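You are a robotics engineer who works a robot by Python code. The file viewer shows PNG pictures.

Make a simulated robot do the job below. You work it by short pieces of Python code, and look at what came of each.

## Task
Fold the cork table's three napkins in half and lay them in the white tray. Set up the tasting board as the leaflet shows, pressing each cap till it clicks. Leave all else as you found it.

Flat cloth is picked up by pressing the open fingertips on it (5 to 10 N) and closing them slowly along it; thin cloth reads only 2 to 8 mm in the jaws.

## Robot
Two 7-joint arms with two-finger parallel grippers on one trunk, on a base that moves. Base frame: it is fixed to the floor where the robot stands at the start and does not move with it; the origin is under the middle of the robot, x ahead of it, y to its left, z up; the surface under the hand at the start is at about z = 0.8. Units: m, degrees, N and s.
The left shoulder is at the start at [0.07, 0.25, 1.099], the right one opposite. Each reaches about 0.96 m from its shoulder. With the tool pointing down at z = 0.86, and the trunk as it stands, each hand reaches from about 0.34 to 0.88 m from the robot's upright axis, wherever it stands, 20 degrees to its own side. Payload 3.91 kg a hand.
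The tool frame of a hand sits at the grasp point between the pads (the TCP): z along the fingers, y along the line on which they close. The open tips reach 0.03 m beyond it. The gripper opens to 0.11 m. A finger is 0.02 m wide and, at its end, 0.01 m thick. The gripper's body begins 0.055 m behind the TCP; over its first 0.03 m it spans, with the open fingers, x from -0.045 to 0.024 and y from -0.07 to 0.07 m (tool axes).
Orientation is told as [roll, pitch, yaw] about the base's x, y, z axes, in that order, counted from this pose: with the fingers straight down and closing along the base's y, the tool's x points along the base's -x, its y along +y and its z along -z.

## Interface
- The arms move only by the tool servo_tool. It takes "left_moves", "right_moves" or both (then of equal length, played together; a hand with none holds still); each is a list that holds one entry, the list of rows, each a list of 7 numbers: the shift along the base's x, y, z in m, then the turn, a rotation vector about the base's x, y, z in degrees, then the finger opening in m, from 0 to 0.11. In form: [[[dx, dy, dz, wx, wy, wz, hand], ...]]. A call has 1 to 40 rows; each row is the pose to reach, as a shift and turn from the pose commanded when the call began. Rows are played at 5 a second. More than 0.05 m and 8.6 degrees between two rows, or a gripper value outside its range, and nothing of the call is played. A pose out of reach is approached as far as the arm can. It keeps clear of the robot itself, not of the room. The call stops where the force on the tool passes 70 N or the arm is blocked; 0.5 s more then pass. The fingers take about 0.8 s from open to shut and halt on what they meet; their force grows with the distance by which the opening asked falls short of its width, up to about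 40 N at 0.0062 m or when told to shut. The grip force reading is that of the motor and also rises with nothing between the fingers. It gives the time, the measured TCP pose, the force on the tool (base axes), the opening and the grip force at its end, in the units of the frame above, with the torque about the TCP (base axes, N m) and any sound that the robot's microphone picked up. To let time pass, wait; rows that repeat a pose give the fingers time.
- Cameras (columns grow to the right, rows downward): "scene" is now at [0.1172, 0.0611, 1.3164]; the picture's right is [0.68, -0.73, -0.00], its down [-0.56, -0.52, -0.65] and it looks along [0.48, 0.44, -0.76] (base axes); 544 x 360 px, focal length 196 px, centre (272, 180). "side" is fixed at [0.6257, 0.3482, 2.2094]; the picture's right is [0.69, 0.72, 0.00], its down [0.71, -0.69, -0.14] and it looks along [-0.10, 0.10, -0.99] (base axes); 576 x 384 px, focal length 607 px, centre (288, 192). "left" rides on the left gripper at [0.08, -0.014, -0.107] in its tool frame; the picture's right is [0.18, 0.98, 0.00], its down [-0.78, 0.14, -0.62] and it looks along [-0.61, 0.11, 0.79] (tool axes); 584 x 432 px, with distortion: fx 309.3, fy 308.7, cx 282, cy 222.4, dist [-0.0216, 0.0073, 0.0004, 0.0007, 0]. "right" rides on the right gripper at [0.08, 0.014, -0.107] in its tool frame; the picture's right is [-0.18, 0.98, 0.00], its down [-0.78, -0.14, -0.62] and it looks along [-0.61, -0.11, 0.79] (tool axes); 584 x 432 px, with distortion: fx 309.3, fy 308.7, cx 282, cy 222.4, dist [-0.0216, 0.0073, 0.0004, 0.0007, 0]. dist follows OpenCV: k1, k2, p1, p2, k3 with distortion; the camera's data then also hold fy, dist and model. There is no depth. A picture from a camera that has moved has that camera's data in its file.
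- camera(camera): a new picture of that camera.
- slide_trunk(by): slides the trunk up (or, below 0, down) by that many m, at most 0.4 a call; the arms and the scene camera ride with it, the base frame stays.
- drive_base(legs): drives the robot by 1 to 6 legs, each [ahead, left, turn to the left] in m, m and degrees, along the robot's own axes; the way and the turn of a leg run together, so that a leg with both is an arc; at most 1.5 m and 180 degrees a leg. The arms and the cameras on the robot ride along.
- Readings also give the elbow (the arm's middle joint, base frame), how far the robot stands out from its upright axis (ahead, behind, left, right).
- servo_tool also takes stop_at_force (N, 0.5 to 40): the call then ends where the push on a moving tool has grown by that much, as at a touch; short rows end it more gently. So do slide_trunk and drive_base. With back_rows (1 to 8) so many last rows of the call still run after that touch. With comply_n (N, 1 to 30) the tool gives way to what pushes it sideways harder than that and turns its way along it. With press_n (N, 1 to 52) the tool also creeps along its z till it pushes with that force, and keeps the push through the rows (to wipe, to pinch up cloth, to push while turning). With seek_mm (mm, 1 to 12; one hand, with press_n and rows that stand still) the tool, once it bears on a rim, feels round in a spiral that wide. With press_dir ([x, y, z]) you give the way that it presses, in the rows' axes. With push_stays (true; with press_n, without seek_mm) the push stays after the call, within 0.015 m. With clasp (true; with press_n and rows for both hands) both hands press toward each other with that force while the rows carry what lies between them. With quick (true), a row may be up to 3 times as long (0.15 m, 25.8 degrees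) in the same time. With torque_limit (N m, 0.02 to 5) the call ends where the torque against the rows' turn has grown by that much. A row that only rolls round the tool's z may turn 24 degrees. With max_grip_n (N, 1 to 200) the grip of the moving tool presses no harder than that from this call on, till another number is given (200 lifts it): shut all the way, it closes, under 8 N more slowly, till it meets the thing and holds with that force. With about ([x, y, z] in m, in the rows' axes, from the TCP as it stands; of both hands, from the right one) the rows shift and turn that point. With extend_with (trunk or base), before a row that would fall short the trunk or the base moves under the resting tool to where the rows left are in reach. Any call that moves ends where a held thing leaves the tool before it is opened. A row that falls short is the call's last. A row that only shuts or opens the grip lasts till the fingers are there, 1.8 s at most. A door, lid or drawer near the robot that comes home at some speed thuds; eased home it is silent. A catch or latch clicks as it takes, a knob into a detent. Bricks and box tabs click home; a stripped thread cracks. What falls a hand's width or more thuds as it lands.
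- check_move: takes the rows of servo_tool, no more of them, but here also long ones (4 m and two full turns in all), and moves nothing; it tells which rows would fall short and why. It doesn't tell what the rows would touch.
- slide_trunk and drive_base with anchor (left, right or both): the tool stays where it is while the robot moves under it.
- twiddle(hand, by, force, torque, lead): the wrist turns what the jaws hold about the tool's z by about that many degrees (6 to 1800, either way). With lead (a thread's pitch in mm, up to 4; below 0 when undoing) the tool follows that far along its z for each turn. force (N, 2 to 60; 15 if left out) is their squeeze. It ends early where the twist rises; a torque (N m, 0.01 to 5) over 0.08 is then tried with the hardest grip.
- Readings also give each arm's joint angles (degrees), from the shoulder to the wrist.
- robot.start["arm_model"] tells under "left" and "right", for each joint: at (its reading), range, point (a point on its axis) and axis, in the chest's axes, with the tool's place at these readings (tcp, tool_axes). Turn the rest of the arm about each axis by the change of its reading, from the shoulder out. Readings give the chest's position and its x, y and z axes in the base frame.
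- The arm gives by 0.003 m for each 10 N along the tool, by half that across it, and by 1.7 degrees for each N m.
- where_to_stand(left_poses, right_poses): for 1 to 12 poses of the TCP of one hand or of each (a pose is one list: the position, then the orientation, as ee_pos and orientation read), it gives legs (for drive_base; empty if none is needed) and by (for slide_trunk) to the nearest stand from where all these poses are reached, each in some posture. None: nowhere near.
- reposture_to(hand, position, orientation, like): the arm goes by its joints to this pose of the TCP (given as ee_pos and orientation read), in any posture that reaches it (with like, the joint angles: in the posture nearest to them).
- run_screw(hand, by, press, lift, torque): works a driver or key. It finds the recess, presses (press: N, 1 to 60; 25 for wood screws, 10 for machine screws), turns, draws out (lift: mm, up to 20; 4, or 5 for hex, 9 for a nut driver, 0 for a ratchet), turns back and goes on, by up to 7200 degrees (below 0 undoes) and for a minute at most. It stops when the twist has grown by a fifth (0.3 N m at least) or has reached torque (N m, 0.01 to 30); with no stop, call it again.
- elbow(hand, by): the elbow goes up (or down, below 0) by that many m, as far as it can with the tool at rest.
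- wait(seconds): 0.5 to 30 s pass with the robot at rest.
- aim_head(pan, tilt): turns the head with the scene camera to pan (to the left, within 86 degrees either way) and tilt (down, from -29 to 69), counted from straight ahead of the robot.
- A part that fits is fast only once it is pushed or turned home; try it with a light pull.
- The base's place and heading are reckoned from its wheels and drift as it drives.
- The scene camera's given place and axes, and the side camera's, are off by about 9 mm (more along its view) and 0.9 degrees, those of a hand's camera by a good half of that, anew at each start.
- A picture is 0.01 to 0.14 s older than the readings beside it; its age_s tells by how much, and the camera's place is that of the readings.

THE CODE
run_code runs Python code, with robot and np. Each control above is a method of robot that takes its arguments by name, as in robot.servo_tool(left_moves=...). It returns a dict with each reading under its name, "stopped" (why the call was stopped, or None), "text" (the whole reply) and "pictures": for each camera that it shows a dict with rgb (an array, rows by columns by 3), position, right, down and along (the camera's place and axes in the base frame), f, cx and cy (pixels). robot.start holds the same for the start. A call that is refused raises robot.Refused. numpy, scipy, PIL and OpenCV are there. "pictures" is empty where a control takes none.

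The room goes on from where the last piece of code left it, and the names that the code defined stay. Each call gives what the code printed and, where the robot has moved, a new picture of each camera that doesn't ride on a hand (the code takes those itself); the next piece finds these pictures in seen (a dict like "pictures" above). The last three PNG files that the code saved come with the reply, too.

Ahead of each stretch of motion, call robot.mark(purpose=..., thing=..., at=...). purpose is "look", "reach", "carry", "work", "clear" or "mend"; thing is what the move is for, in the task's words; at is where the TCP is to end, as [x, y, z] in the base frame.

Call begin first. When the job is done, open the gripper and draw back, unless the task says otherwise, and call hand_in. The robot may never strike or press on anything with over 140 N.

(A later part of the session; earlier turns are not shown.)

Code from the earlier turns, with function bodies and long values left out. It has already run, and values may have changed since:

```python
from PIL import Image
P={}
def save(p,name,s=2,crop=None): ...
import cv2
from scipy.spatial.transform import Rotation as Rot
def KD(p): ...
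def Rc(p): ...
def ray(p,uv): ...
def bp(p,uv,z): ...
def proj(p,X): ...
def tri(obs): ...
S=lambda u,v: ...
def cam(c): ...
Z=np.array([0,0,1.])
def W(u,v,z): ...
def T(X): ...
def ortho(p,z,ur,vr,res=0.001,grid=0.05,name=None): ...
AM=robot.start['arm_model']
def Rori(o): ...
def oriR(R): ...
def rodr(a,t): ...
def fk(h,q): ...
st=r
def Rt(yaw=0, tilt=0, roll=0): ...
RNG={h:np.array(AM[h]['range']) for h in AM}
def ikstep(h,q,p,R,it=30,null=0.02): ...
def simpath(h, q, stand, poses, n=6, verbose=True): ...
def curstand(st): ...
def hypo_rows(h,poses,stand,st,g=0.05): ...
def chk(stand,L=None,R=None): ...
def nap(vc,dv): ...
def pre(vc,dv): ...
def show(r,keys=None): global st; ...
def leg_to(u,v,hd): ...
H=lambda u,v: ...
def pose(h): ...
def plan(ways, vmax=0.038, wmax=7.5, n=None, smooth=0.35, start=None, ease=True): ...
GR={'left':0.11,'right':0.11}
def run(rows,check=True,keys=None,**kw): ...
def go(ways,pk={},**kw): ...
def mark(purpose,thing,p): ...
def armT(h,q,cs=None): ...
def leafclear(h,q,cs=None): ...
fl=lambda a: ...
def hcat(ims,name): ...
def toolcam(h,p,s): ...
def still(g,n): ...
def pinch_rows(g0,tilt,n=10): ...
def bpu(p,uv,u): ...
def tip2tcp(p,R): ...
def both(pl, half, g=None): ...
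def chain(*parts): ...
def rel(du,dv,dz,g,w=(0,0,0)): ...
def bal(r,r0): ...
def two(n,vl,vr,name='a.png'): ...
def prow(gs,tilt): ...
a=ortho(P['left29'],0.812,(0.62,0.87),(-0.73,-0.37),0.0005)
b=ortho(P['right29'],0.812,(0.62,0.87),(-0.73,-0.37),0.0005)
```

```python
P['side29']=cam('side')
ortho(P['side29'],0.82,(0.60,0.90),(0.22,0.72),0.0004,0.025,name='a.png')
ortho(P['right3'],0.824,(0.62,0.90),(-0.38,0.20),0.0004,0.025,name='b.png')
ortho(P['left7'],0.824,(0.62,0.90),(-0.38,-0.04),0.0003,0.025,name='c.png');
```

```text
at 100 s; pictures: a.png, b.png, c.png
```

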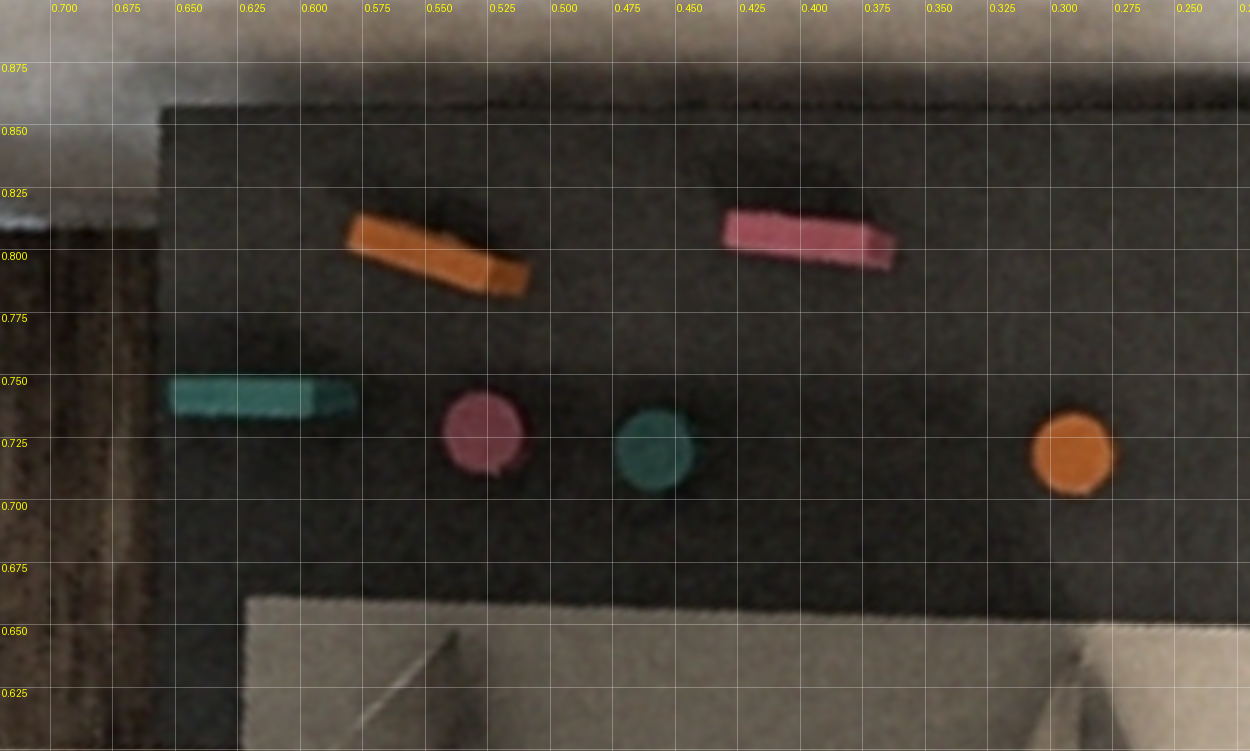

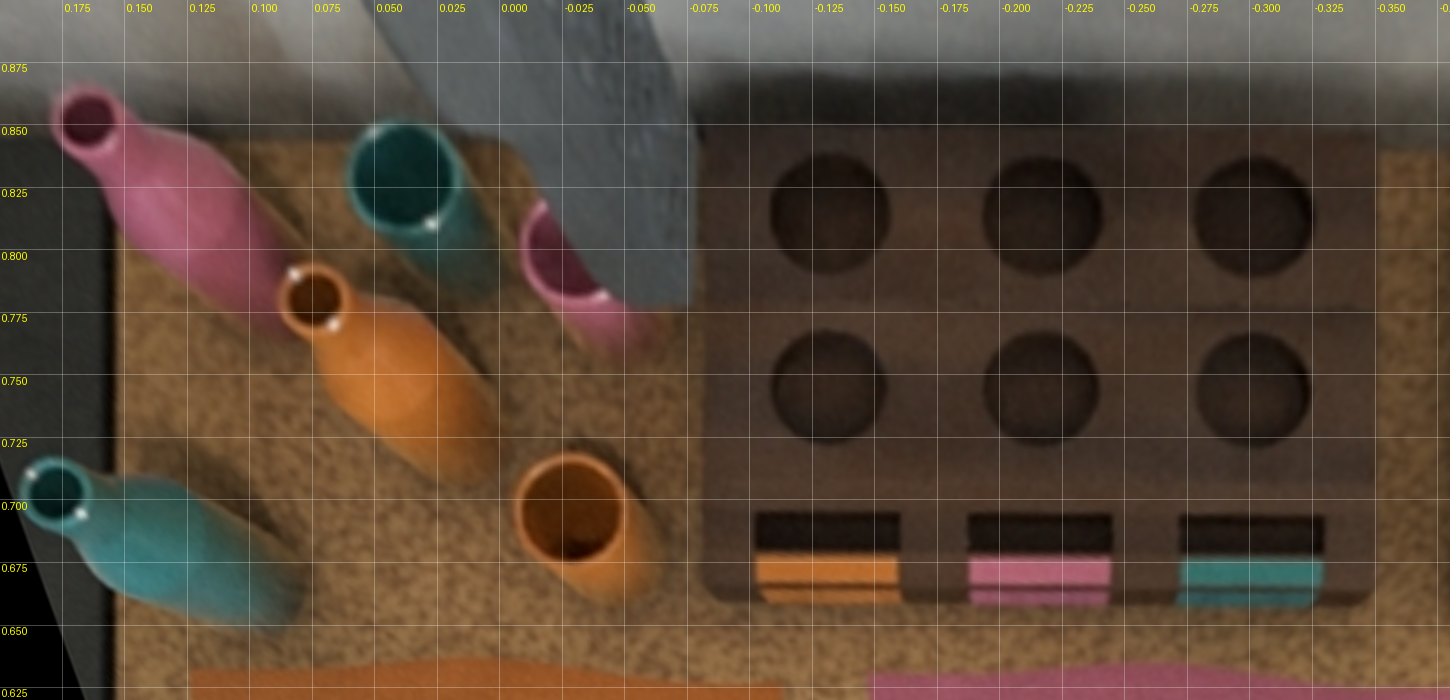

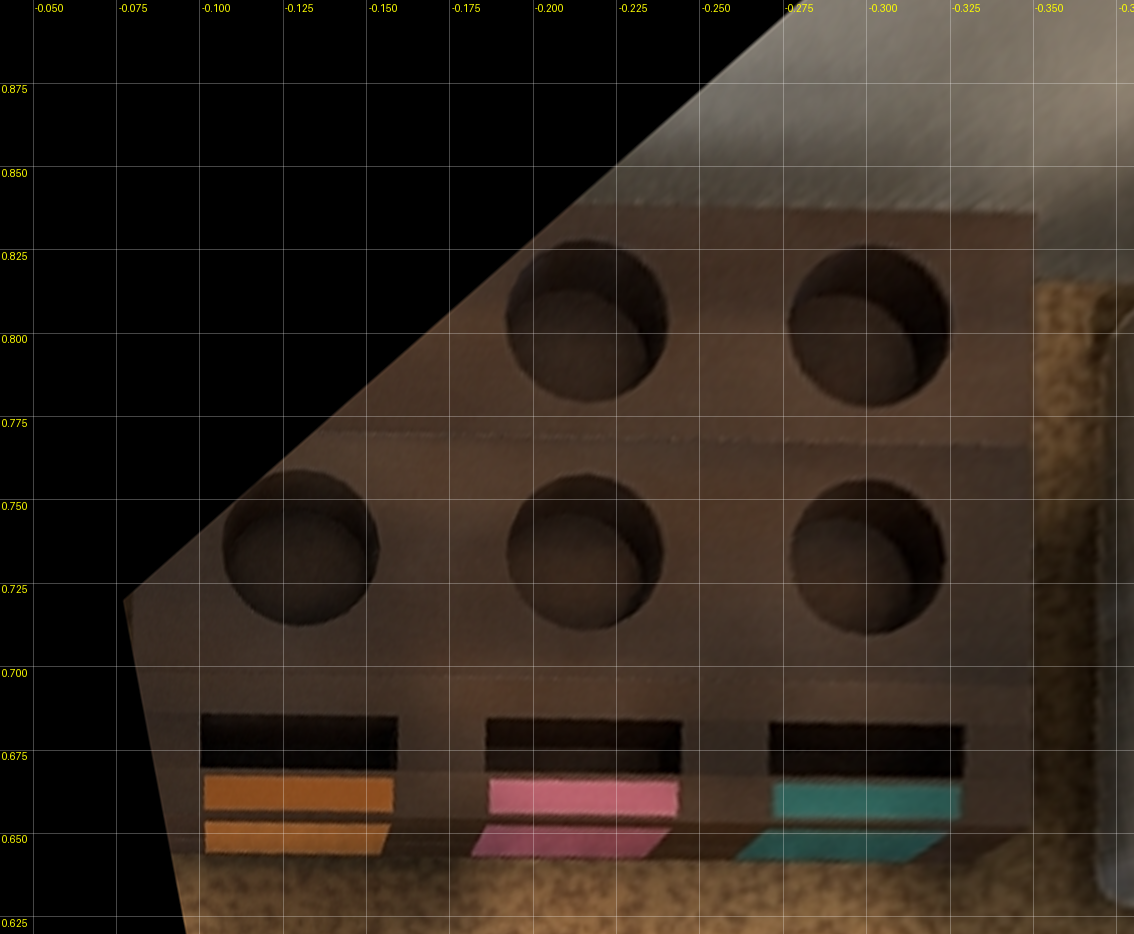

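```python
from scipy.optimize import least_squares
def corkmask(im):
    a=np.asarray(im).astype(np.float32);g=cv2.cvtColor(np.asarray(im),cv2.COLOR_RGB2GRAY).astype(np.float32)
    b=cv2.GaussianBlur(a,(0,0),4)+1
    rg=b[...,1]/b[...,0];rb=b[...,2]/b[...,0]
    m=(rg>0.62)&(rg<0.84)&(rb>0.25)&(rb<0.56)&(b[...,0]>45)
    return cv2.erode(m.astype(np.uint8),np.ones((9,9),np.uint8))
views=['left3','left4','left5','left7','left10','left11','left16','left22','left23','left24','left29','left17','left9']
ur=(0.36,0.85);vr=(-0.70,0.18);res=0.0007
O={}
for n in views:
    im=ortho(P[n],0.80,ur,vr,res,grid=0);g=cv2.cvtColor(np.asarray(im),cv2.COLOR_RGB2GRAY).astype(np.float32)
    hp=(cv2.GaussianBlur(g,(0,0),1.3)-cv2.GaussianBlur(g,(0,0),6))/(cv2.GaussianBlur(g,(0,0),6)+5)
    O[n]=(hp,corkmask(im))
M=[];hw=16;sr=18
for i,a in enumerate(views):
    for b in views[i+1:]:
        m=cv2.erode(O[a][1],np.ones((2*hw,2*hw),np.uint8))&O[b][1];cnt=[]
        for y in range(hw+sr,m.shape[0]-hw-sr,22):
            for x in range(hw+sr,m.shape[1]-hw-sr,22):
                if not m[y,x]: continue
                c=cv2.matchTemplate(O[b][0][y-hw-sr:y+hw+sr+1,x-hw-sr:x+hw+sr+1],O[a][0][y-hw:y+hw+1,x-hw:x+hw+1],cv2.TM_CCOEFF_NORMED)
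                iy,ix=np.unravel_index(c.argmax(),c.shape)
                if c.max()<0.65 or not(0<iy<2*sr and 0<ix<2*sr): continue
                sp=lambda l,m_,r_:0.5*(l-r_)/(l-2*m_+r_)
                dy=iy-sr+sp(*c[iy-1:iy+2,ix]);dx=ix-sr+sp(*c[iy,ix-1:ix+2])
                Xa=W(ur[1]-y*res,vr[1]-x*res,0.8);Xb=W(ur[1]-(y+dy)*res,vr[1]-(x+dx)*res,0.8)
                cnt.append((a,b,proj(P[a],Xa)[0],proj(P[b],Xb)[0],T(Xb-Xa)))
        if len(cnt)>=4:
            print(a,b,len(cnt),np.median([c[4] for c in cnt],0)[:2]); M+=cnt[::max(1,len(cnt)//25)]
print(len(M))
for n,(x0,y0) in [('left4',(0,0))]: pass
a=Image.fromarray(P['left4']['rgb']).crop((130,120,190,200)).resize((480,640),Image.BICUBIC);b=Image.fromarray(P['left4']['rgb']).crop((365,160,425,240)).resize((480,640),Image.BICUBIC)
hcat([a,b],'a.png')
Image.fromarray(P['left11']['rgb']).crop((190,135,370,285)).resize((1440,1200),Image.BICUBIC).save('b.png')
```

```text
left3 left23 20 [0.0041 0.0039]
left3 left24 12 [0.0041 0.0032]
left4 left5 7 [ 0.0003 -0.0015]
left4 left7 8 [-0.0001  0.0008]
left5 left7 4 [-0.0004  0.0025]
left7 left11 11 [-0.0001 -0.003 ]
left11 left16 19 [ 0.0001 -0.0007]
left11 left17 16 [ 0.0001 -0.0016]
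left16 left17 18 [ 0.0001 -0.0008]
left23 left24 10 [-0.0001 -0.0007]
125
at 100 s; pictures: a.png, b.png
```

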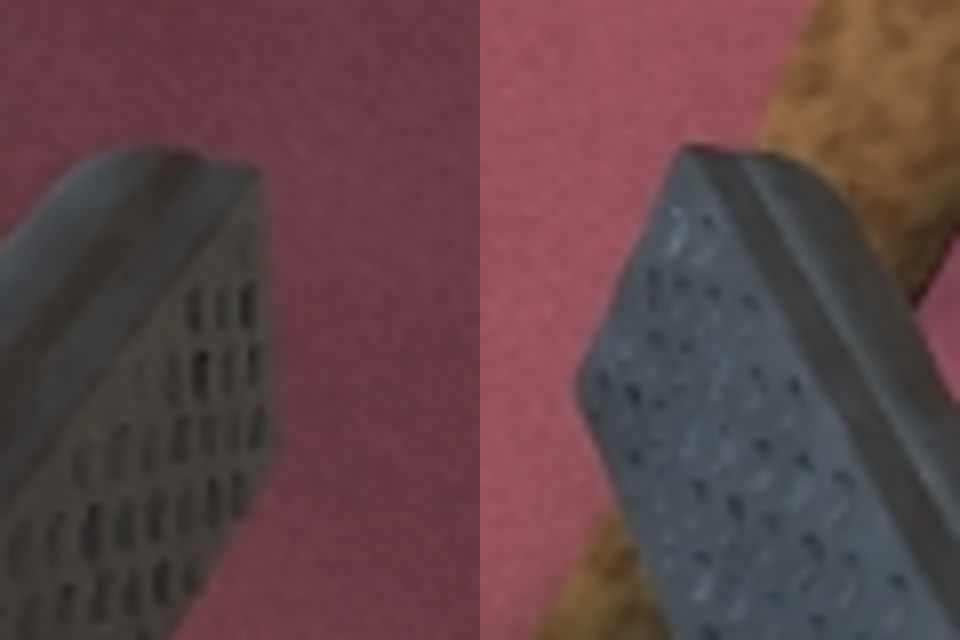

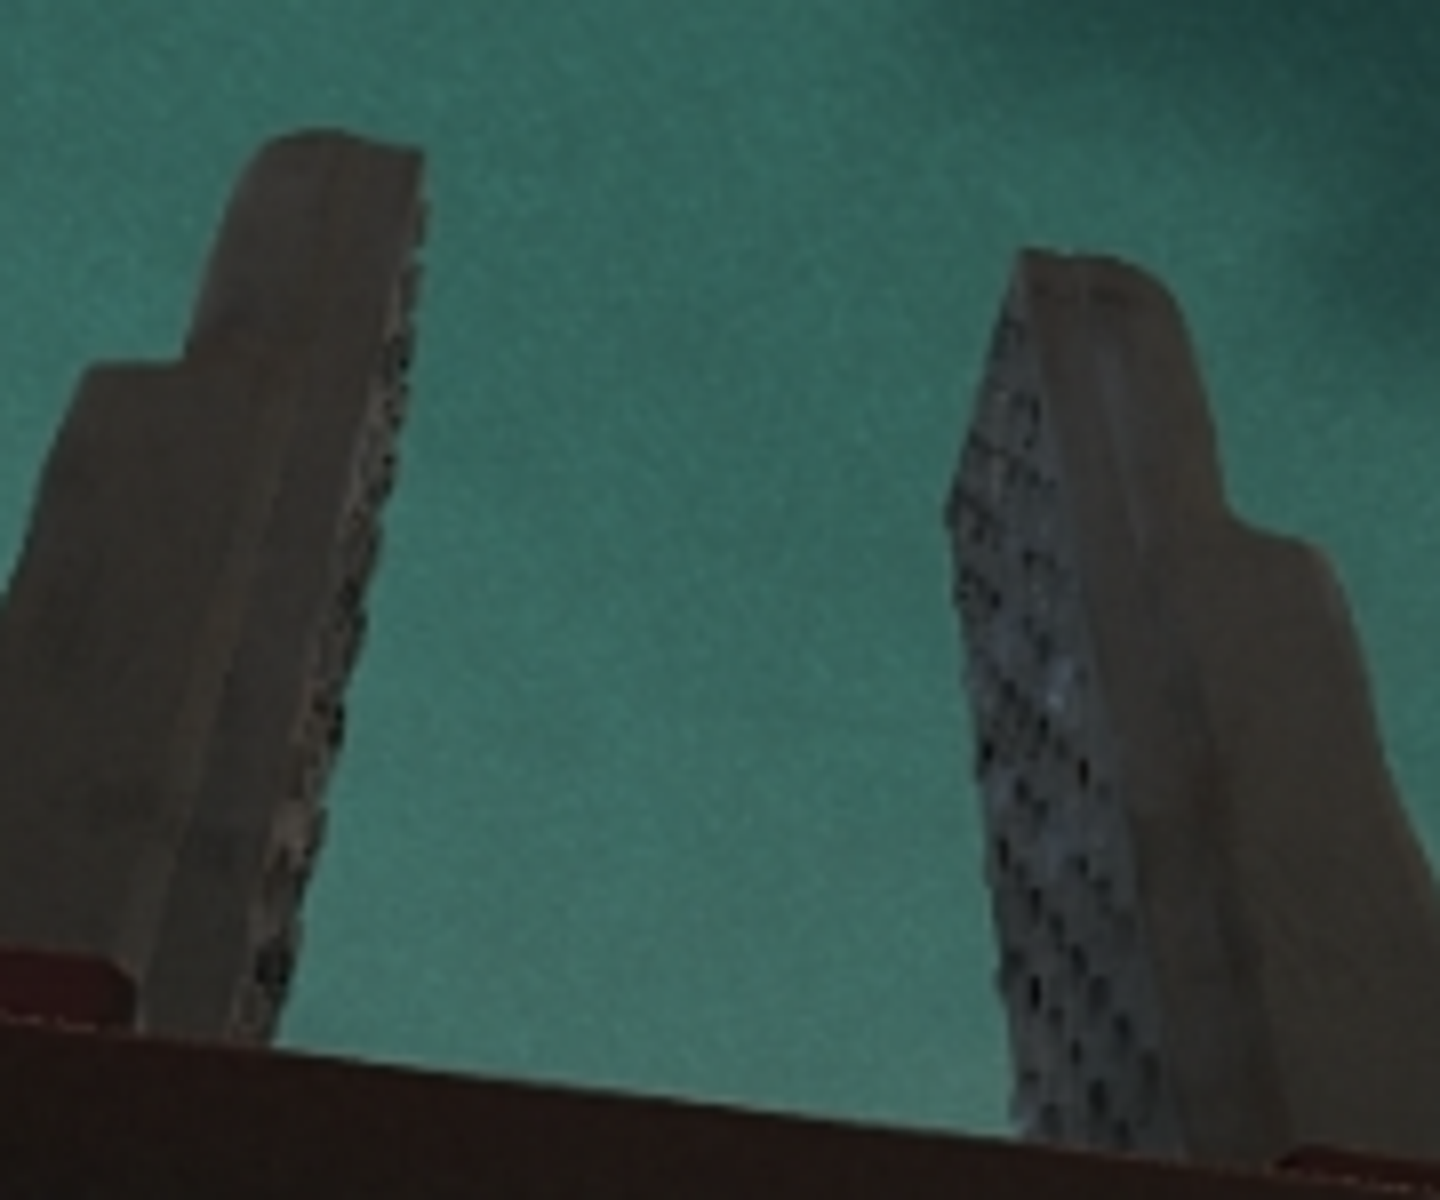

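```python
# nominal mounts
c0={'left':np.array([0.08,-0.014,-0.107]),'right':np.array([0.08,0.014,-0.107])}
tc=[toolcam('left',P['left29'],st)]
print(tc)
C0,RC0=toolcam('left',P['left29'],st)
def toolpose(p):  # told tool pose that belongs to a left picture
    Rt_=Rc(p).T@RC0; return np.array(p['position'])-Rt_@C0,Rt_
def corrected(p,x,dp=np.zeros(6)):
    o,Rt_=toolpose(p);o=o+dp[:3];Rt_=Rot.from_rotvec(dp[3:]).as_matrix()@Rt_
    Rn=RC0@Rot.from_rotvec(x[3:6]).as_matrix()@Rt_.T
    q=dict(p);q['position']=o+Rt_@(C0+x[:3]);q['right'],q['down'],q['along']=Rn;return q
FT=[(0.11,-1,1,(162.25,140.75)),(0.11,-1,-1,(164.25,178.25)),(0.11,1,1,(390.25,177.75)),(0.11,1,-1,(376.25,208.25)),(0.0348,-1,1,(242.6,153.5)),(0.0348,1,1,(317.1,165.6)),(0.0348,1,-1,(307.6,198.5))]
vs=sorted(set([m[0] for m in M]+[m[1] for m in M]))
K,D=KD(P['left4'])
und=lambda uv:np.c_[cv2.undistortPoints(np.array(uv,float).reshape(-1,1,2),K,D).reshape(-1,2),np.ones(len(uv))]
NA=und([m[2] for m in M]);NB=und([m[3] for m in M])
def resid(x):
    cams={n:corrected(P[n],x,x[9+6*i:15+6*i]) for i,n in enumerate(vs)};RR={n:Rc(cams[n]) for n in vs};out=[]
    zt=0.80+x[8]
    for m,na,nb in zip(M,NA,NB):
        X=[]
        for n,nn in [(m[0],na),(m[1],nb)]:
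            d=RR[n].T@nn;o=cams[n]['position'];X.append(o+d*(zt-o[2])/d[2])
        e=(X[0]-X[1])[:2]/0.0004;out+=list(e/(1+(e/2)**2)**0.25)
    cc=corrected(P['left4'],x);o,Rt_=toolpose(P['left4'])
    for w,sy,sx,uv in FT:
        out+=list((proj(cc,o+Rt_@np.array([sx*(0.01+x[7]),sy*(w/2+x[6]),0.03]))[0]-uv)/0.6)
    out+=list(x[:3]/0.004)+list(x[3:6]/0.008)+[x[6]/0.001,x[7]/0.001,x[8]/0.001]
    for i in range(len(vs)): out+=list(x[9+6*i:12+6*i]/0.001)+list(x[12+6*i:15+6*i]/0.002)
    return np.array(out)
sol=least_squares(resid,np.zeros(9+6*len(vs)),x_scale=0.001)
XC=sol.x[:6];cov=np.linalg.inv(sol.jac.T@sol.jac);sd=np.sqrt(np.diag(cov))
print('t mm',XC[:3]*1000,sd[:3]*1000,'rot deg',np.degrees(XC[3:]),np.degrees(sd[3:6]),sol.x[6:9]*1000,sol.cost)
print(resid(sol.x)[2*len(M):2*len(M)+14]*0.6)
for i,n in enumerate(vs): print(n,sol.x[9+6*i:12+6*i]*1000,np.degrees(sol.x[12+6*i:15+6*i]))
```

```text
[(array([ 0.0803, -0.0137, -0.1071]), array([[ 0.1774,  0.9841,  0.0008],
       [-0.7767,  0.1405, -0.614 ],
       [-0.6044,  0.1083,  0.7893]]))]
t mm [-2.4387  2.8982  1.3784] [0.479  0.3532 0.6531] rot deg [-0.0405  0.5042 -0.1787] [0.1013 0.112  0.124 ] [ 0.8505 -0.081  -0.3033] 16.412192780194243
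[-0.0862  0.04    0.2818 -0.8607 -0.276  -0.1978 -0.4152  0.7502  0.0729  0.1128  0.1039  0.0462  0.4479  0.2905]
left11 [-0.3384 -0.3017  0.1825] [-0.0151  0.0269  0.0166]
left16 [-0.5033 -0.0071 -0.0557] [-0.008   0.0177 -0.0084]
left17 [-0.5427  0.2318 -0.2073] [-0.0019  0.0047 -0.0067]
left23 [-0.1371  0.3054  0.0283] [-0.0203 -0.0289  0.0959]
left24 [-0.1475  0.4935  0.2234] [0.0014 0.0083 0.0522]
left3 [ 0.2846 -0.7989 -0.1445] [-0.0521  0.008  -0.1571]
left4 [ 0.5505  0.0728 -0.0756] [ 0.0037 -0.0089  0.0038]
left5 [ 0.2922  0.3779 -0.1185] [0.0078 0.0197 0.007 ]
left7 [ 0.5418 -0.3738  0.4707] [-0.0202 -0.045   0.0705]
at 100 s; pictures: none, as the robot has not moved
```

```python
def LC(p): return corrected(p,XC)
def lcam(): return LC(cam('left'))
def Ry_(yaw,tilt): return rodr(Z,np.radians(yaw))@Rt(0,tilt)
LEAF=np.array([[0.444+0.153*a,0.194+0.44*b,0.80+0.266*a] for a in np.linspace(0.5,1,14) for b in np.linspace(0,1,45)])
SH=np.array(AM['left']['point'][1]);L1=np.linalg.norm(np.array(AM['left']['point'][3])-SH);L2=np.linalg.norm(np.array(AM['left']['point'][5])-AM['left']['point'][3])
print(L1,L2)
def geo(stand,p,R):
    Rb=rodr(Z,np.radians(stand[2]));s=np.array([stand[0],stand[1],stand[3]])+Rb@SH
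    w=np.array(p)-0.19*R[:,2];d=np.linalg.norm(w-s)
    if d>L1+L2-0.012: return d,None
    a=(w-s)/d;x=(L1**2-L2**2+d*d)/(2*d);h=np.sqrt(L1**2-x*x)
    up=Z-a*a[2];up/=np.linalg.norm(up);lf=np.cross(up,a);out=[]
    for sw in [0,30,60,90]:
        e=s+a*x+h*(np.cos(np.radians(sw))*up+np.sin(np.radians(sw))*lf)
        X=e+np.linspace(0,1,25)[:,None]*(w-e)
        out.append(np.linalg.norm(X[:,None]-LEAF[None],axis=2).min()-0.056)
    return d,np.round(out,3)
KP={'tealB':((0.666,0.115,0.86),Ry_(0,15)),'holeT':((0.804,-0.30,0.875),Ry_(0,15)),
 'capO':((0.71,0.272,0.83),Ry_(90,15)),'capT':((0.71,0.44,0.83),Ry_(90,15)),'capP':((0.717,0.51,0.83),Ry_(90,15)),
 'tagP':((0.795,0.385,0.85),Ry_(-5,10)),'tagO':((0.787,0.535,0.85),Ry_(-17,8)),'tagT':((0.732,0.607,0.85),Ry_(0,-8)),
 'slotT':((0.677,-0.30,0.86),Ry_(0,-8)),'slotO':((0.677,-0.13,0.86),Ry_(0,8))}
for stand in [(0.13,-0.06,0,1.40),(0.13,-0.06,-20,1.40),(0.10,0.0,-30,1.40),(0.10,0.0,-30,1.47),(0.07,0.10,-45,1.42),(0.07,0.15,-45,1.42)]:
    print(stand)
    for k,(p,R) in KP.items():
        d,c=geo(stand,p,R);print('   ',k,round(d,3),c)
ortho(LC(P['left3']),0.0,(0.0,0.9),(-0.3,1.2),0.0015,0.1,name='a.png')
save(P['scene3'],'b.png',5,(0,250,240,360))
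```

```text
0.400469524433508 0.3705627342299816
(0.13, -0.06, 0, 1.4)
    tealB 0.556 [ 0.025  0.011 -0.012 -0.032]
    holeT 0.817 None
    capO 0.644 [ 0.035  0.028  0.006 -0.033]
    capT 0.674 [ 0.027  0.014 -0.011 -0.043]
    capP 0.704 [ 0.024  0.01  -0.014 -0.04 ]
    tagP 0.702 [ 0.07   0.056  0.031 -0.003]
    tagO 0.76 None
    tagT 0.789 None
    slotT 0.787 None
    slotO 0.657 [0.253 0.217 0.156 0.083]
(0.13, -0.06, -20, 1.4)
    tealB 0.494 [ 0.027  0.013 -0.012 -0.037]
    holeT 0.74 [0.345 0.304 0.25  0.198]
    capO 0.585 [ 0.051  0.042  0.017 -0.03 ]
    capT 0.629 [ 0.042  0.025 -0.005 -0.043]
    capP 0.663 [ 0.041  0.022 -0.007 -0.04 ]
    tagP 0.651 [ 0.089  0.073  0.041 -0.003]
    tagO 0.721 [ 0.07   0.053  0.028 -0.001]
    tagT 0.756 [0.049 0.038 0.022 0.005]
    slotT 0.713 [0.369 0.321 0.25  0.178]
    slotO 0.585 [0.267 0.237 0.172 0.077]
(0.1, 0.0, -30, 1.4)
    tealB 0.495 [ 0.027  0.014 -0.01  -0.039]
    holeT 0.757 [0.31  0.28  0.243 0.208]
    capO 0.579 [ 0.052  0.045  0.022 -0.026]
    capT 0.614 [ 0.045  0.029 -0.002 -0.041]
    capP 0.646 [ 0.045  0.027 -0.004 -0.04 ]
    tagP 0.637 [ 0.092  0.077  0.045 -0.002]
    tagO 0.702 [ 0.077  0.059  0.031 -0.003]
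    tagT 0.735 [ 0.062  0.047  0.025 -0.   ]
    slotT 0.731 [0.345 0.302 0.242 0.181]
    slotO 0.598 [0.265 0.234 0.171 0.079]
(0.1, 0.0, -30, 1.47)
    tealB 0.547 [ 0.027  0.015 -0.006 -0.031]
    holeT 0.791 None
    capO 0.628 [ 0.051  0.044  0.023 -0.015]
    capT 0.661 [ 0.043  0.029  0.003 -0.03 ]
    capP 0.691 [ 0.042  0.027  0.002 -0.028]
    tagP 0.68 [0.09  0.077 0.051 0.014]
    tagO 0.741 [0.07  0.057 0.038 0.016]
    tagT 0.772 None
    slotT 0.767 None
    slotO 0.642 [0.264 0.237 0.183 0.107]
(0.07, 0.1, -45, 1.42)
    tealB 0.51 [ 0.027  0.016 -0.006 -0.036]
    holeT 0.79 None
    capO 0.583 [ 0.054  0.05   0.032 -0.013]
    capT 0.606 [ 0.05   0.036  0.007 -0.036]
    capP 0.633 [ 0.051  0.034  0.003 -0.036]
    tagP 0.627 [0.097 0.084 0.054 0.006]
    tagO 0.682 [0.085 0.067 0.038 0.001]
    tagT 0.712 [0.074 0.057 0.031 0.001]
    slotT 0.766 None
    slotO 0.629 [0.259 0.23  0.172 0.089]
(0.07, 0.15, -45, 1.42)
    tealB 0.524 [ 0.027  0.017 -0.004 -0.033]
    holeT 0.824 None
    capO 0.586 [ 0.054  0.052  0.038 -0.004]
    capT 0.594 [ 0.052  0.041  0.014 -0.031]
    capP 0.616 [ 0.054  0.039  0.009 -0.033]
    tagP 0.616 [0.099 0.089 0.061 0.011]
    tagO 0.661 [0.09  0.073 0.042 0.001]
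    tagT 0.687 [ 0.081  0.064  0.035 -0.001]
    slotT 0.801 None
    slotO 0.659 [0.248 0.218 0.164 0.088]
at 100 s; pictures: a.png, b.png
```

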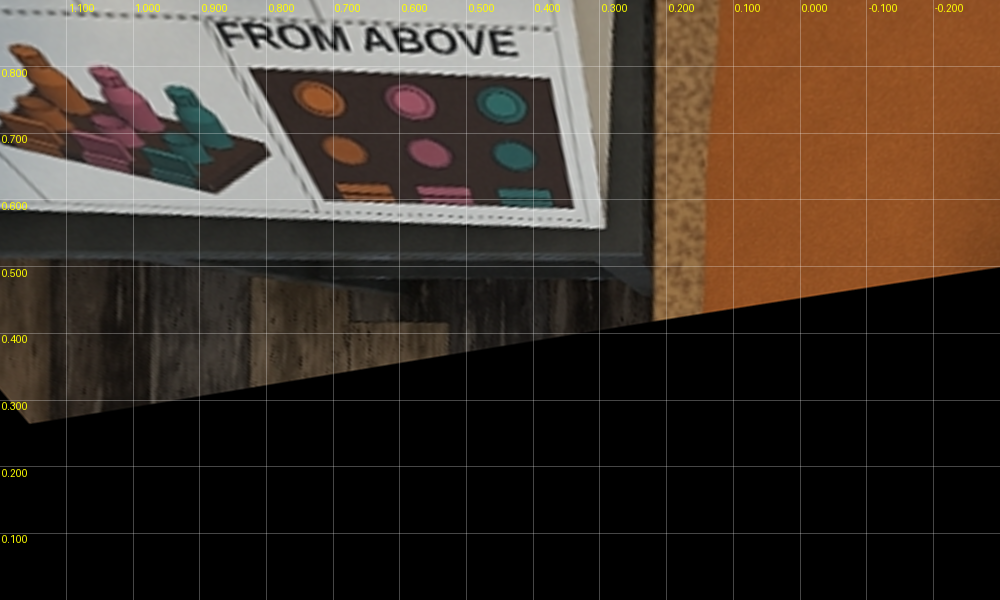

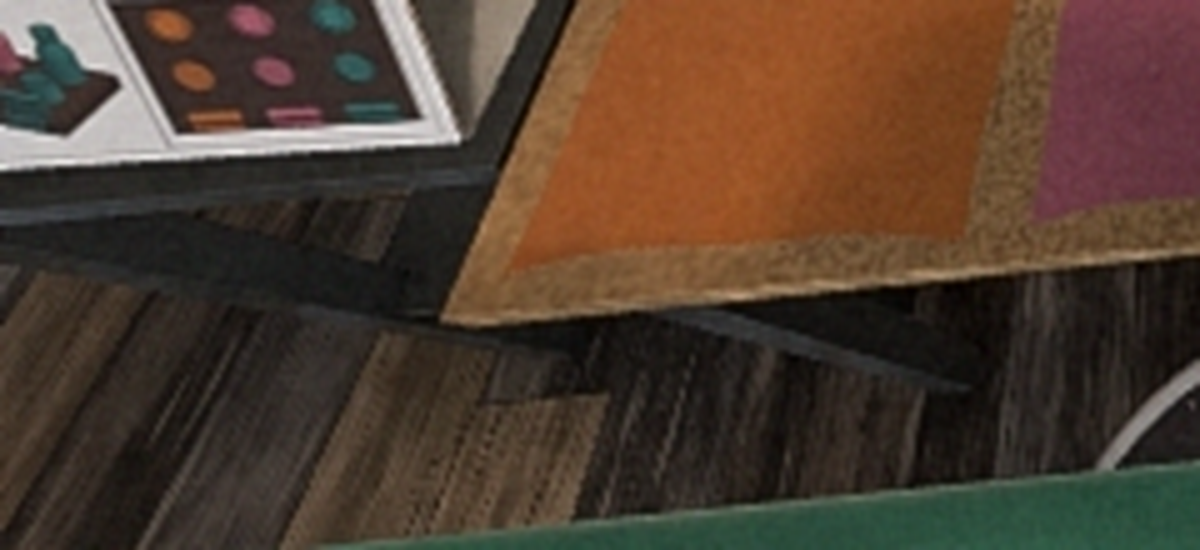

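```python
print('leg',T(bp(P['scene3'],(970/5,250+390/5),0)),T(bp(P['scene3'],(985/5,250+365/5),0)),T(bp(P['scene2'],S(545,800),0)), 'dark leg',T(bp(P['scene3'],(580/5,250+360/5),0)))
print('base rim',[T(bp(P['scene3'],S(*x),z))[:2]-np.array(curstand(st)[:2]) for x in [(552,858),(660,782),(780,836)] for z in (0.2,)])
def raise_elbow(h,q,dz,lim=6):
    q=np.array(q,float);p,R,pts,_=fk(h,q);z0=pts[3][2]
    for k in range(200):
        pp,RR,pts,ax=fk(h,q)
        if abs(pts[3][2]-z0)>=abs(dz): break
        J=np.array([np.r_[np.cross(ax[i],pp-pts[i]),0.3*ax[i]] for i in range(7)]).T
        n=np.linalg.svd(J)[2][-1];e=sum(n[i]*np.cross(ax[i],pts[3]-pts[i])[2] for i in range(3))
        if abs(e)<0.01: break
        qn=ikstep(h,q+np.sign(e*dz)*n*1.5,p,R,it=2,null=0)[0]
        if (qn<RNG[h][:,0]+lim).any() or (qn>RNG[h][:,1]-lim).any(): break
        q=qn
    return q
def sim(q,stand,seq,n=5,verbose=True,null=0.005):
    Rb=rodr(Z,np.radians(stand[2]));c=np.array([stand[0],stand[1],stand[3]]);worst=1;res_=[]
    for name,p,R in seq:
        if name=='elbow': q=raise_elbow('left',q,p);continue
        p0,Ra,_,_=fk('left',q);p1=Rb.T@(np.array(p)-c);R1=Rb.T@R;rv=Rot.from_matrix(R1@Ra.T).as_rotvec();cl=np.ones(4)
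        for s in np.linspace(0,1,n+1)[1:]:
            q,ep,er,pts=ikstep('left',q,p0+s*(p1-p0),Rot.from_rotvec(rv*s).as_matrix()@Ra,it=6,null=null)
            cl=np.minimum(cl,leafclear('left',q,stand))
        if verbose: print('  %-7s err %.3f'%(name,ep),np.round(q),'elb',np.round(armT('left',q,stand)[2][3],2),'clear',cl)
    return q
def cyc(name,pick,Rp,place,Rq,zt=0.98):
    return [('  ..',(max(pick[0],0.74),min(0.1,pick[1]),zt),Rp),('  ..',(pick[0]+0.01,pick[1],pick[2]+0.09),Rp),(name,pick,Rp),('  ..',(pick[0]+0.01,pick[1],pick[2]+0.09),Rp),('  ..',(max(pick[0],0.74),min(0.1,pick[1]),zt),Rp),('  ..',(place[0],place[1],zt),Rq),('place',place,Rq)]
stand=(0.095,-0.02,-30,1.38)
seq=[('  ..',(0.62,-0.1,1.05),Ry_(30,15)),('elbow',0.2,None)]+cyc('tealB',(0.666,0.115,0.86),Ry_(60,15),(0.804,-0.30,0.875),Ry_(0,15))+cyc('capP',(0.717,0.51,0.83),Ry_(130,18),(0.804,-0.215,0.93),Ry_(0,18))+cyc('tagT',(0.732,0.607,0.85),Ry_(0,-12),(0.677,-0.30,0.86),Ry_(0,-12))+cyc('tagO',(0.787,0.535,0.85),Ry_(-17,6),(0.677,-0.13,0.86),Ry_(0,6))
sim(st['left_joint angles'],stand,seq)
```

```text
leg [0.3809 0.1378 0.    ] [0.4033 0.1238 0.    ] [0.3766 0.1342 0.    ] dark leg [ 0.4586  0.6028 -0.    ]
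base rim [array([0.1925, 0.2321]), array([0.293 , 0.0146]), array([ 0.1791, -0.2149])]
    ..    err 0.000 [  52.   40.  -69.  116.   50. -107.  127.] elb [0.62 0.24 1.19] clear [0.058 0.07  0.267 0.225]
    ..    err 0.000 [  88.   61. -123.  105.   68.  -69.  142.] elb [0.63 0.36 1.37] clear [0.23  0.129 0.125 0.1  ]
    ..    err 0.000 [  83.   64. -123.  113.   60.  -69.  151.] elb [0.62 0.37 1.35] clear [0.212 0.077 0.073 0.059]
  tealB   err 0.000 [  71.   58. -122.  104.   54.  -61.  155.] elb [0.63 0.34 1.3 ] clear [0.165 0.02  0.074 0.063]
    ..    err 0.000 [  79.   65. -118.  113.   59.  -70.  150.] elb [0.61 0.38 1.34] clear [0.173 0.03  0.073 0.059]
    ..    err 0.000 [  82.   63. -114.  105.   66.  -72.  140.] elb [0.62 0.37 1.35] clear [0.204 0.084 0.082 0.066]
    ..    err 0.000 [  79.   12. -107.   56.   76.  -65.   81.] elb [0.65 0.03 1.3 ] clear [0.198 0.151 0.188 0.163]
  place   err 0.000 [  69.    5. -107.   39.   74.  -57.   75.] elb [ 0.61 -0.01  1.23] clear [0.19  0.204 0.469 0.459]
    ..    err 0.001 [ 72.  60. -99.  93.  84. -84. 172.] elb [0.62 0.35 1.31] clear [0.158 0.138 0.152 0.142]
    ..    err 0.000 [  58.   88. -106.   74.   92.  -60.  148.] elb [0.5  0.49 1.36] clear [0.188 0.084 0.107 0.09 ]
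  capP    err 0.000 [  49.   78. -109.   63.   99.  -49.  146.] elb [0.53 0.46 1.31] clear [0.181 0.036 0.109 0.113]
    ..    err 0.000 [  57.   88. -104.   74.   92.  -60.  148.] elb [0.5  0.49 1.36] clear [0.194 0.045 0.107 0.106]
    ..    err 0.001 [ 66.  61. -91.  93.  81. -87. 172.] elb [0.61 0.36 1.3 ] clear [0.161 0.093 0.107 0.092]
    ..    err 0.000 [ 75.  27. -99.  74.  62. -69.  86.] elb [0.66 0.13 1.28] clear [0.154 0.136 0.196 0.179]
  place   err 0.000 [ 71.  24. -99.  69.  60. -65.  86.] elb [0.65 0.11 1.26] clear [0.143 0.155 0.387 0.38 ]
    ..    err 0.000 [ 69.  66. -96.  95.  90. -73.  58.] elb [0.6  0.39 1.32] clear [0.141 0.135 0.139 0.12 ]
    ..    err 0.000 [  53.   85. -106.   48.  124.  -63.  -18.] elb [0.51 0.49 1.35] clear [0.202 0.105 0.114 0.059]
  tagT    err 0.000 [  38.   73. -106.   33.  140.  -58.  -27.] elb [0.53 0.45 1.27] clear [0.145 0.044 0.12  0.057]
    ..    err 0.000 [  51.   85. -104.   48.  124.  -63.  -18.] elb [0.51 0.49 1.35] clear [0.164 0.057 0.118 0.057]
    ..    err 0.000 [ 67.  66. -93.  95.  89. -73.  58.] elb [0.6  0.39 1.31] clear [0.176 0.11  0.114 0.06 ]
    ..    err 0.000 [ 71.  15. -91.  64.  88. -79.  78.] elb [0.64 0.05 1.26] clear [0.142 0.135 0.181 0.167]
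  place   err 0.000 [ 62.   8. -93.  48.  86. -71.  69.] elb [0.6  0.02 1.2 ] clear [0.148 0.16  0.454 0.431]
    ..    err 0.000 [ 70.  68. -97.  98.  74. -62.  48.] elb [0.6  0.4  1.32] clear [0.109 0.12  0.152 0.097]
    ..    err 0.000 [  58.   89. -105.   63.  118.  -44.  -24.] elb [0.49 0.5  1.36] clear [0.204 0.106 0.132 0.068]
  tagO    err 0.000 [  46.   79. -107.   52.  135.  -36.  -35.] elb [0.53 0.46 1.31] clear [0.185 0.053 0.123 0.079]
    ..    err 0.000 [  57.   89. -103.   63.  118.  -44.  -24.] elb [0.49 0.5  1.36] clear [0.199 0.063 0.123 0.077]
    ..    err 0.000 [ 68.  68. -94.  98.  73. -63.  48.] elb [0.59 0.4  1.32] clear [0.182 0.11  0.132 0.068]
    ..    err 0.000 [ 68.  41. -93. 100.  64. -77.  94.] elb [0.65 0.23 1.26] clear [0.135 0.125 0.16  0.125]
  place   err 0.000 [ 59.  35. -96.  88.  57. -66.  92.] elb [0.63 0.2  1.21] clear [0.076 0.073 0.28  0.261]
at 100 s; pictures: none, as the robot has not moved
```

```python
def simq(q,stand,seq):
    Rb=rodr(Z,np.radians(stand[2]));c=np.array([stand[0],stand[1],stand[3]]);o={}
    j2=0;j7=0;err=0;j4=200
    for name,p,R in seq:
        if name=='elbow': q=raise_elbow('left',q,p);continue
        p0,Ra,_,_=fk('left',q);p1=Rb.T@(np.array(p)-c);R1=Rb.T@R;rv=Rot.from_matrix(R1@Ra.T).as_rotvec()
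        for s in [0.34,0.67,1]:
            q,ep,er,pts=ikstep('left',q,p0+s*(p1-p0),Rot.from_rotvec(rv*s).as_matrix()@Ra,it=5,null=0.005)
        j2=max(j2,q[1]);j7=max(j7,q[6]);err=max(err,ep);j4=min(j4,q[3])
        if name not in('  ..','place'): o[name]=float(leafclear('left',q,stand).min())
    return o,round(j2),round(j7),round(j4),round(err,3)
def cyc(name,pick,yp,tp,place,tq,zt=0.97):
    Rp=Ry_(yp,tp);Rm=Ry_(min(yp,70),tp);Rq=Ry_(0,tq);h=(pick[0]+0.01,pick[1],pick[2]+0.07);m=(max(pick[0],0.74),min(0.1,pick[1]),zt)
    return [('  ..',m,Rm),('  ..',h,Rp),(name,pick,Rp),('  ..',m,Rm),('place',place,Rq)]
seq=[('  ..',(0.62,-0.1,1.05),Ry_(30,15)),('elbow',0.2,None)]+cyc('tealB',(0.666,0.115,0.86),65,15,(0.804,-0.30,0.875),15)+cyc('capT',(0.71,0.44,0.83),125,18,(0.804,-0.30,0.93),18)+cyc('capP',(0.717,0.51,0.83),130,18,(0.804,-0.215,0.93),18)+cyc('tagT',(0.732,0.607,0.85),0,-12,(0.677,-0.30,0.86),-12)+cyc('tagO',(0.787,0.535,0.85),-17,6,(0.677,-0.13,0.86),6)
for v in [-0.06,-0.02,0.02]:
    u=0.378-np.sqrt(0.32**2-(0.125-v)**2)
    for hd in [-20,-27,-34]:
        for z in [1.36,1.42]:
            print(round(u,3),v,hd,z,simq(st['left_joint angles'],(u,v,hd,z),seq))
```

```text
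0.117 -0.06 -20 1.36 ({'tealB': -0.039, 'capT': -0.016, 'capP': -0.012, 'tagT': 0.012, 'tagO': 0.02}, 79, 151, 29, np.float64(0.0))
0.117 -0.06 -20 1.42 ({'tealB': 0.024, 'capT': 0.031, 'capP': 0.033, 'tagT': 0.016, 'tagO': 0.419}, 71, 155, 2, np.float64(1.424))
0.117 -0.06 -27 1.36 ({'tealB': -0.026, 'capT': 0.012, 'capP': 0.014, 'tagT': 0.028, 'tagO': 0.04}, 88, 153, 31, np.float64(0.0))
0.117 -0.06 -27 1.42 ({'tealB': 0.033, 'capT': 0.045, 'capP': 0.047, 'tagT': 0.019, 'tagO': 0.404}, 79, 161, 2, np.float64(1.357))
0.117 -0.06 -34 1.36 ({'tealB': 0.031, 'capT': 0.046, 'capP': 0.052, 'tagT': 0.056, 'tagO': 0.068}, 96, 163, 31, np.float64(0.082))
0.117 -0.06 -34 1.42 ({'tealB': 0.044, 'capT': 0.056, 'capP': 0.061, 'tagT': 0.022, 'tagO': 0.394}, 86, 167, 2, np.float64(1.303))
0.093 -0.02 -20 1.36 ({'tealB': -0.045, 'capT': -0.026, 'capP': -0.021, 'tagT': 0.008, 'tagO': 0.014}, 76, 152, 10, np.float64(0.002))
0.093 -0.02 -20 1.42 ({'tealB': 0.022, 'capT': 0.281, 'capP': 0.266, 'tagT': 0.306, 'tagO': 0.086}, 50, 154, 2, np.float64(1.414))
0.093 -0.02 -27 1.36 ({'tealB': -0.036, 'capT': -0.001, 'capP': 0.002, 'tagT': 0.022, 'tagO': 0.033}, 85, 155, 37, np.float64(0.0))
0.093 -0.02 -27 1.42 ({'tealB': 0.028, 'capT': 0.039, 'capP': 0.041, 'tagT': 0.024, 'tagO': 0.056}, 77, 159, 6, np.float64(0.001))
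0.093 -0.02 -34 1.36 ({'tealB': 0.026, 'capT': 0.041, 'capP': 0.046, 'tagT': 0.058, 'tagO': 0.064}, 96, 161, 37, np.float64(0.031))
0.093 -0.02 -34 1.42 ({'tealB': 0.039, 'capT': 0.051, 'capP': 0.055, 'tagT': 0.033, 'tagO': 0.066}, 84, 164, 10, np.float64(0.002))
0.076 0.02 -20 1.36 ({'tealB': 0.01, 'capT': 0.017, 'capP': 0.285, 'tagT': 0.214, 'tagO': 0.151}, 68, 160, 2, np.float64(1.247))
0.076 0.02 -20 1.42 ({'tealB': 0.02, 'capT': 0.292, 'capP': 0.035, 'tagT': 0.061, 'tagO': 0.042}, 66, 153, 2, np.float64(0.801))
0.076 0.02 -27 1.36 ({'tealB': -0.043, 'capT': 0.387, 'capP': 0.387, 'tagT': 0.387, 'tagO': 0.387}, 54, 139, 2, np.float64(1.449))
0.076 0.02 -27 1.42 ({'tealB': 0.026, 'capT': 0.036, 'capP': 0.298, 'tagT': 0.298, 'tagO': 0.358}, 72, 159, 2, np.float64(1.45))
0.076 0.02 -34 1.36 ({'tealB': 0.023, 'capT': 0.038, 'capP': 0.042, 'tagT': 0.056, 'tagO': 0.062}, 92, 161, 32, np.float64(0.0))
0.076 0.02 -34 1.42 ({'tealB': 0.034, 'capT': 0.293, 'capP': 0.393, 'tagT': 0.403, 'tagO': 0.033}, 94, 162, 2, np.float64(1.438))
at 100 s; pictures: none, as the robot has not moved
```

```python
cs=curstand(st);stand=(cs[0],cs[1],cs[2],cs[3]+0.17)
def cyc2(name,pick,yp,tp,place,tq):
    Rp=Ry_(yp,tp);Rq=Ry_(0,tq);h=(pick[0],pick[1],0.97)
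    return [('  ..',h,Rp),(name,pick,Rp),('  ..',h,Rp),('  ..',(place[0],place[1],0.92),Rq),('place',place,Rq)]
seq=[('  ..',(0.60,-0.15,1.06),Ry_(0,15))]+cyc2('tealB',(0.666,0.115,0.86),70,15,(0.804,-0.30,0.875),15)+cyc2('pinkB',(0.79,0.105,0.86),10,15,(0.804,-0.215,0.875),15)+cyc2('orB',(0.73,0.025,0.86),0,15,(0.804,-0.13,0.875),15)
sim(st['left_joint angles'],stand,seq)
print('with elbow')
sim(st['left_joint angles'],stand,seq[:1]+[('elbow',0.12,None)]+seq[1:8])
L3=LC(P['left3'])
ortho(L3,0.90,(0.60,0.86),(-0.08,0.18),0.0003,0.025,name='a.png')
ortho(LC(P['left7']),0.824,(0.62,0.90),(-0.38,-0.04),0.0003,0.025,name='b.png');
```

```text
..    err 0.000 [ 61.  42. -80. 119.  52. -88.  76.] elb [0.44 0.2  1.24] clear [0.148 0.16  0.306 0.269]
    ..    err 0.000 [ 50.  57. -71.  95.  54. -82. 111.] elb [0.36 0.28 1.25] clear [0.183 0.077 0.07  0.059]
  tealB   err 0.000 [ 44.  50. -75.  83.  48. -71. 110.] elb [0.36 0.25 1.2 ] clear [0.199 0.025 0.071 0.063]
    ..    err 0.000 [ 50.  57. -71.  95.  53. -82. 111.] elb [0.36 0.28 1.25] clear [0.206 0.031 0.07  0.059]
    ..    err 0.000 [ 61.   6. -83.  55.  52. -67.  55.] elb [ 0.52 -0.03  1.2 ] clear [0.124 0.098 0.151 0.135]
  place   err 0.000 [ 58.   3. -84.  47.  51. -62.  53.] elb [ 0.51 -0.05  1.18] clear [0.206 0.218 0.469 0.465]
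    ..    err 0.000 [ 60.  49. -77.  74.  64. -63.  40.] elb [0.41 0.24 1.25] clear [0.128 0.077 0.138 0.124]
  pinkB   err 0.000 [ 53.  41. -78.  60.  63. -53.  36.] elb [0.42 0.2  1.2 ] clear [0.152 0.014 0.124 0.127]
    ..    err 0.000 [ 60.  49. -77.  74.  64. -63.  40.] elb [0.41 0.24 1.25] clear [0.16  0.023 0.124 0.124]
    ..    err 0.000 [ 60.  16. -82.  63.  53. -67.  53.] elb [0.51 0.04 1.2 ] clear [0.131 0.087 0.177 0.178]
  place   err 0.000 [ 57.  14. -83.  57.  52. -62.  51.] elb [0.5  0.02 1.18] clear [0.151 0.163 0.388 0.39 ]
    ..    err 0.000 [ 58.  51. -80.  90.  59. -65.  45.] elb [0.4  0.25 1.25] clear [0.125 0.095 0.148 0.143]
  orB     err 0.000 [ 51.  44. -82.  78.  55. -54.  43.] elb [0.41 0.21 1.2 ] clear [0.166 0.047 0.139 0.148]
    ..    err 0.000 [ 58.  51. -79.  90.  59. -65.  45.] elb [0.4  0.25 1.25] clear [0.173 0.053 0.139 0.143]
    ..    err 0.000 [ 59.  26. -81.  68.  55. -65.  48.] elb [0.49 0.11 1.2 ] clear [0.128 0.098 0.181 0.177]
  place   err 0.000 [ 57.  23. -82.  62.  54. -60.  46.] elb [0.48 0.09 1.19] clear [0.126 0.128 0.31  0.319]
with elbow
    ..    err 0.000 [ 61.  42. -80. 119.  52. -88.  76.] elb [0.44 0.2  1.24] clear [0.148 0.16  0.306 0.269]
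    ..    err 0.000 [  77.   57. -108.   95.   65.  -68.  119.] elb [0.4  0.27 1.33] clear [0.252 0.091 0.07  0.059]
  tealB   err 0.000 [  67.   50. -109.   83.   61.  -58.  120.] elb [0.42 0.24 1.28] clear [0.205 0.03  0.071 0.063]
    ..    err 0.000 [  75.   57. -106.   95.   64.  -69.  119.] elb [0.39 0.28 1.33] clear [0.217 0.04  0.07  0.059]
    ..    err 0.000 [  71.    5. -105.   55.   69.  -58.   61.] elb [ 0.54 -0.04  1.26] clear [0.176 0.123 0.151 0.135]
  place   err 0.000 [  67.    2. -105.   47.   68.  -54.   58.] elb [ 0.53 -0.06  1.23] clear [0.234 0.246 0.469 0.465]
    ..    err 0.000 [  76.   49. -104.   74.   76.  -53.   44.] elb [0.44 0.24 1.32] clear [0.168 0.099 0.138 0.124]
  pinkB   err 0.000 [  65.   41. -103.   60.   76.  -43.   41.] elb [0.45 0.2  1.25] clear [0.167 0.032 0.124 0.127]
at 100 s; pictures: a.png, b.png
```

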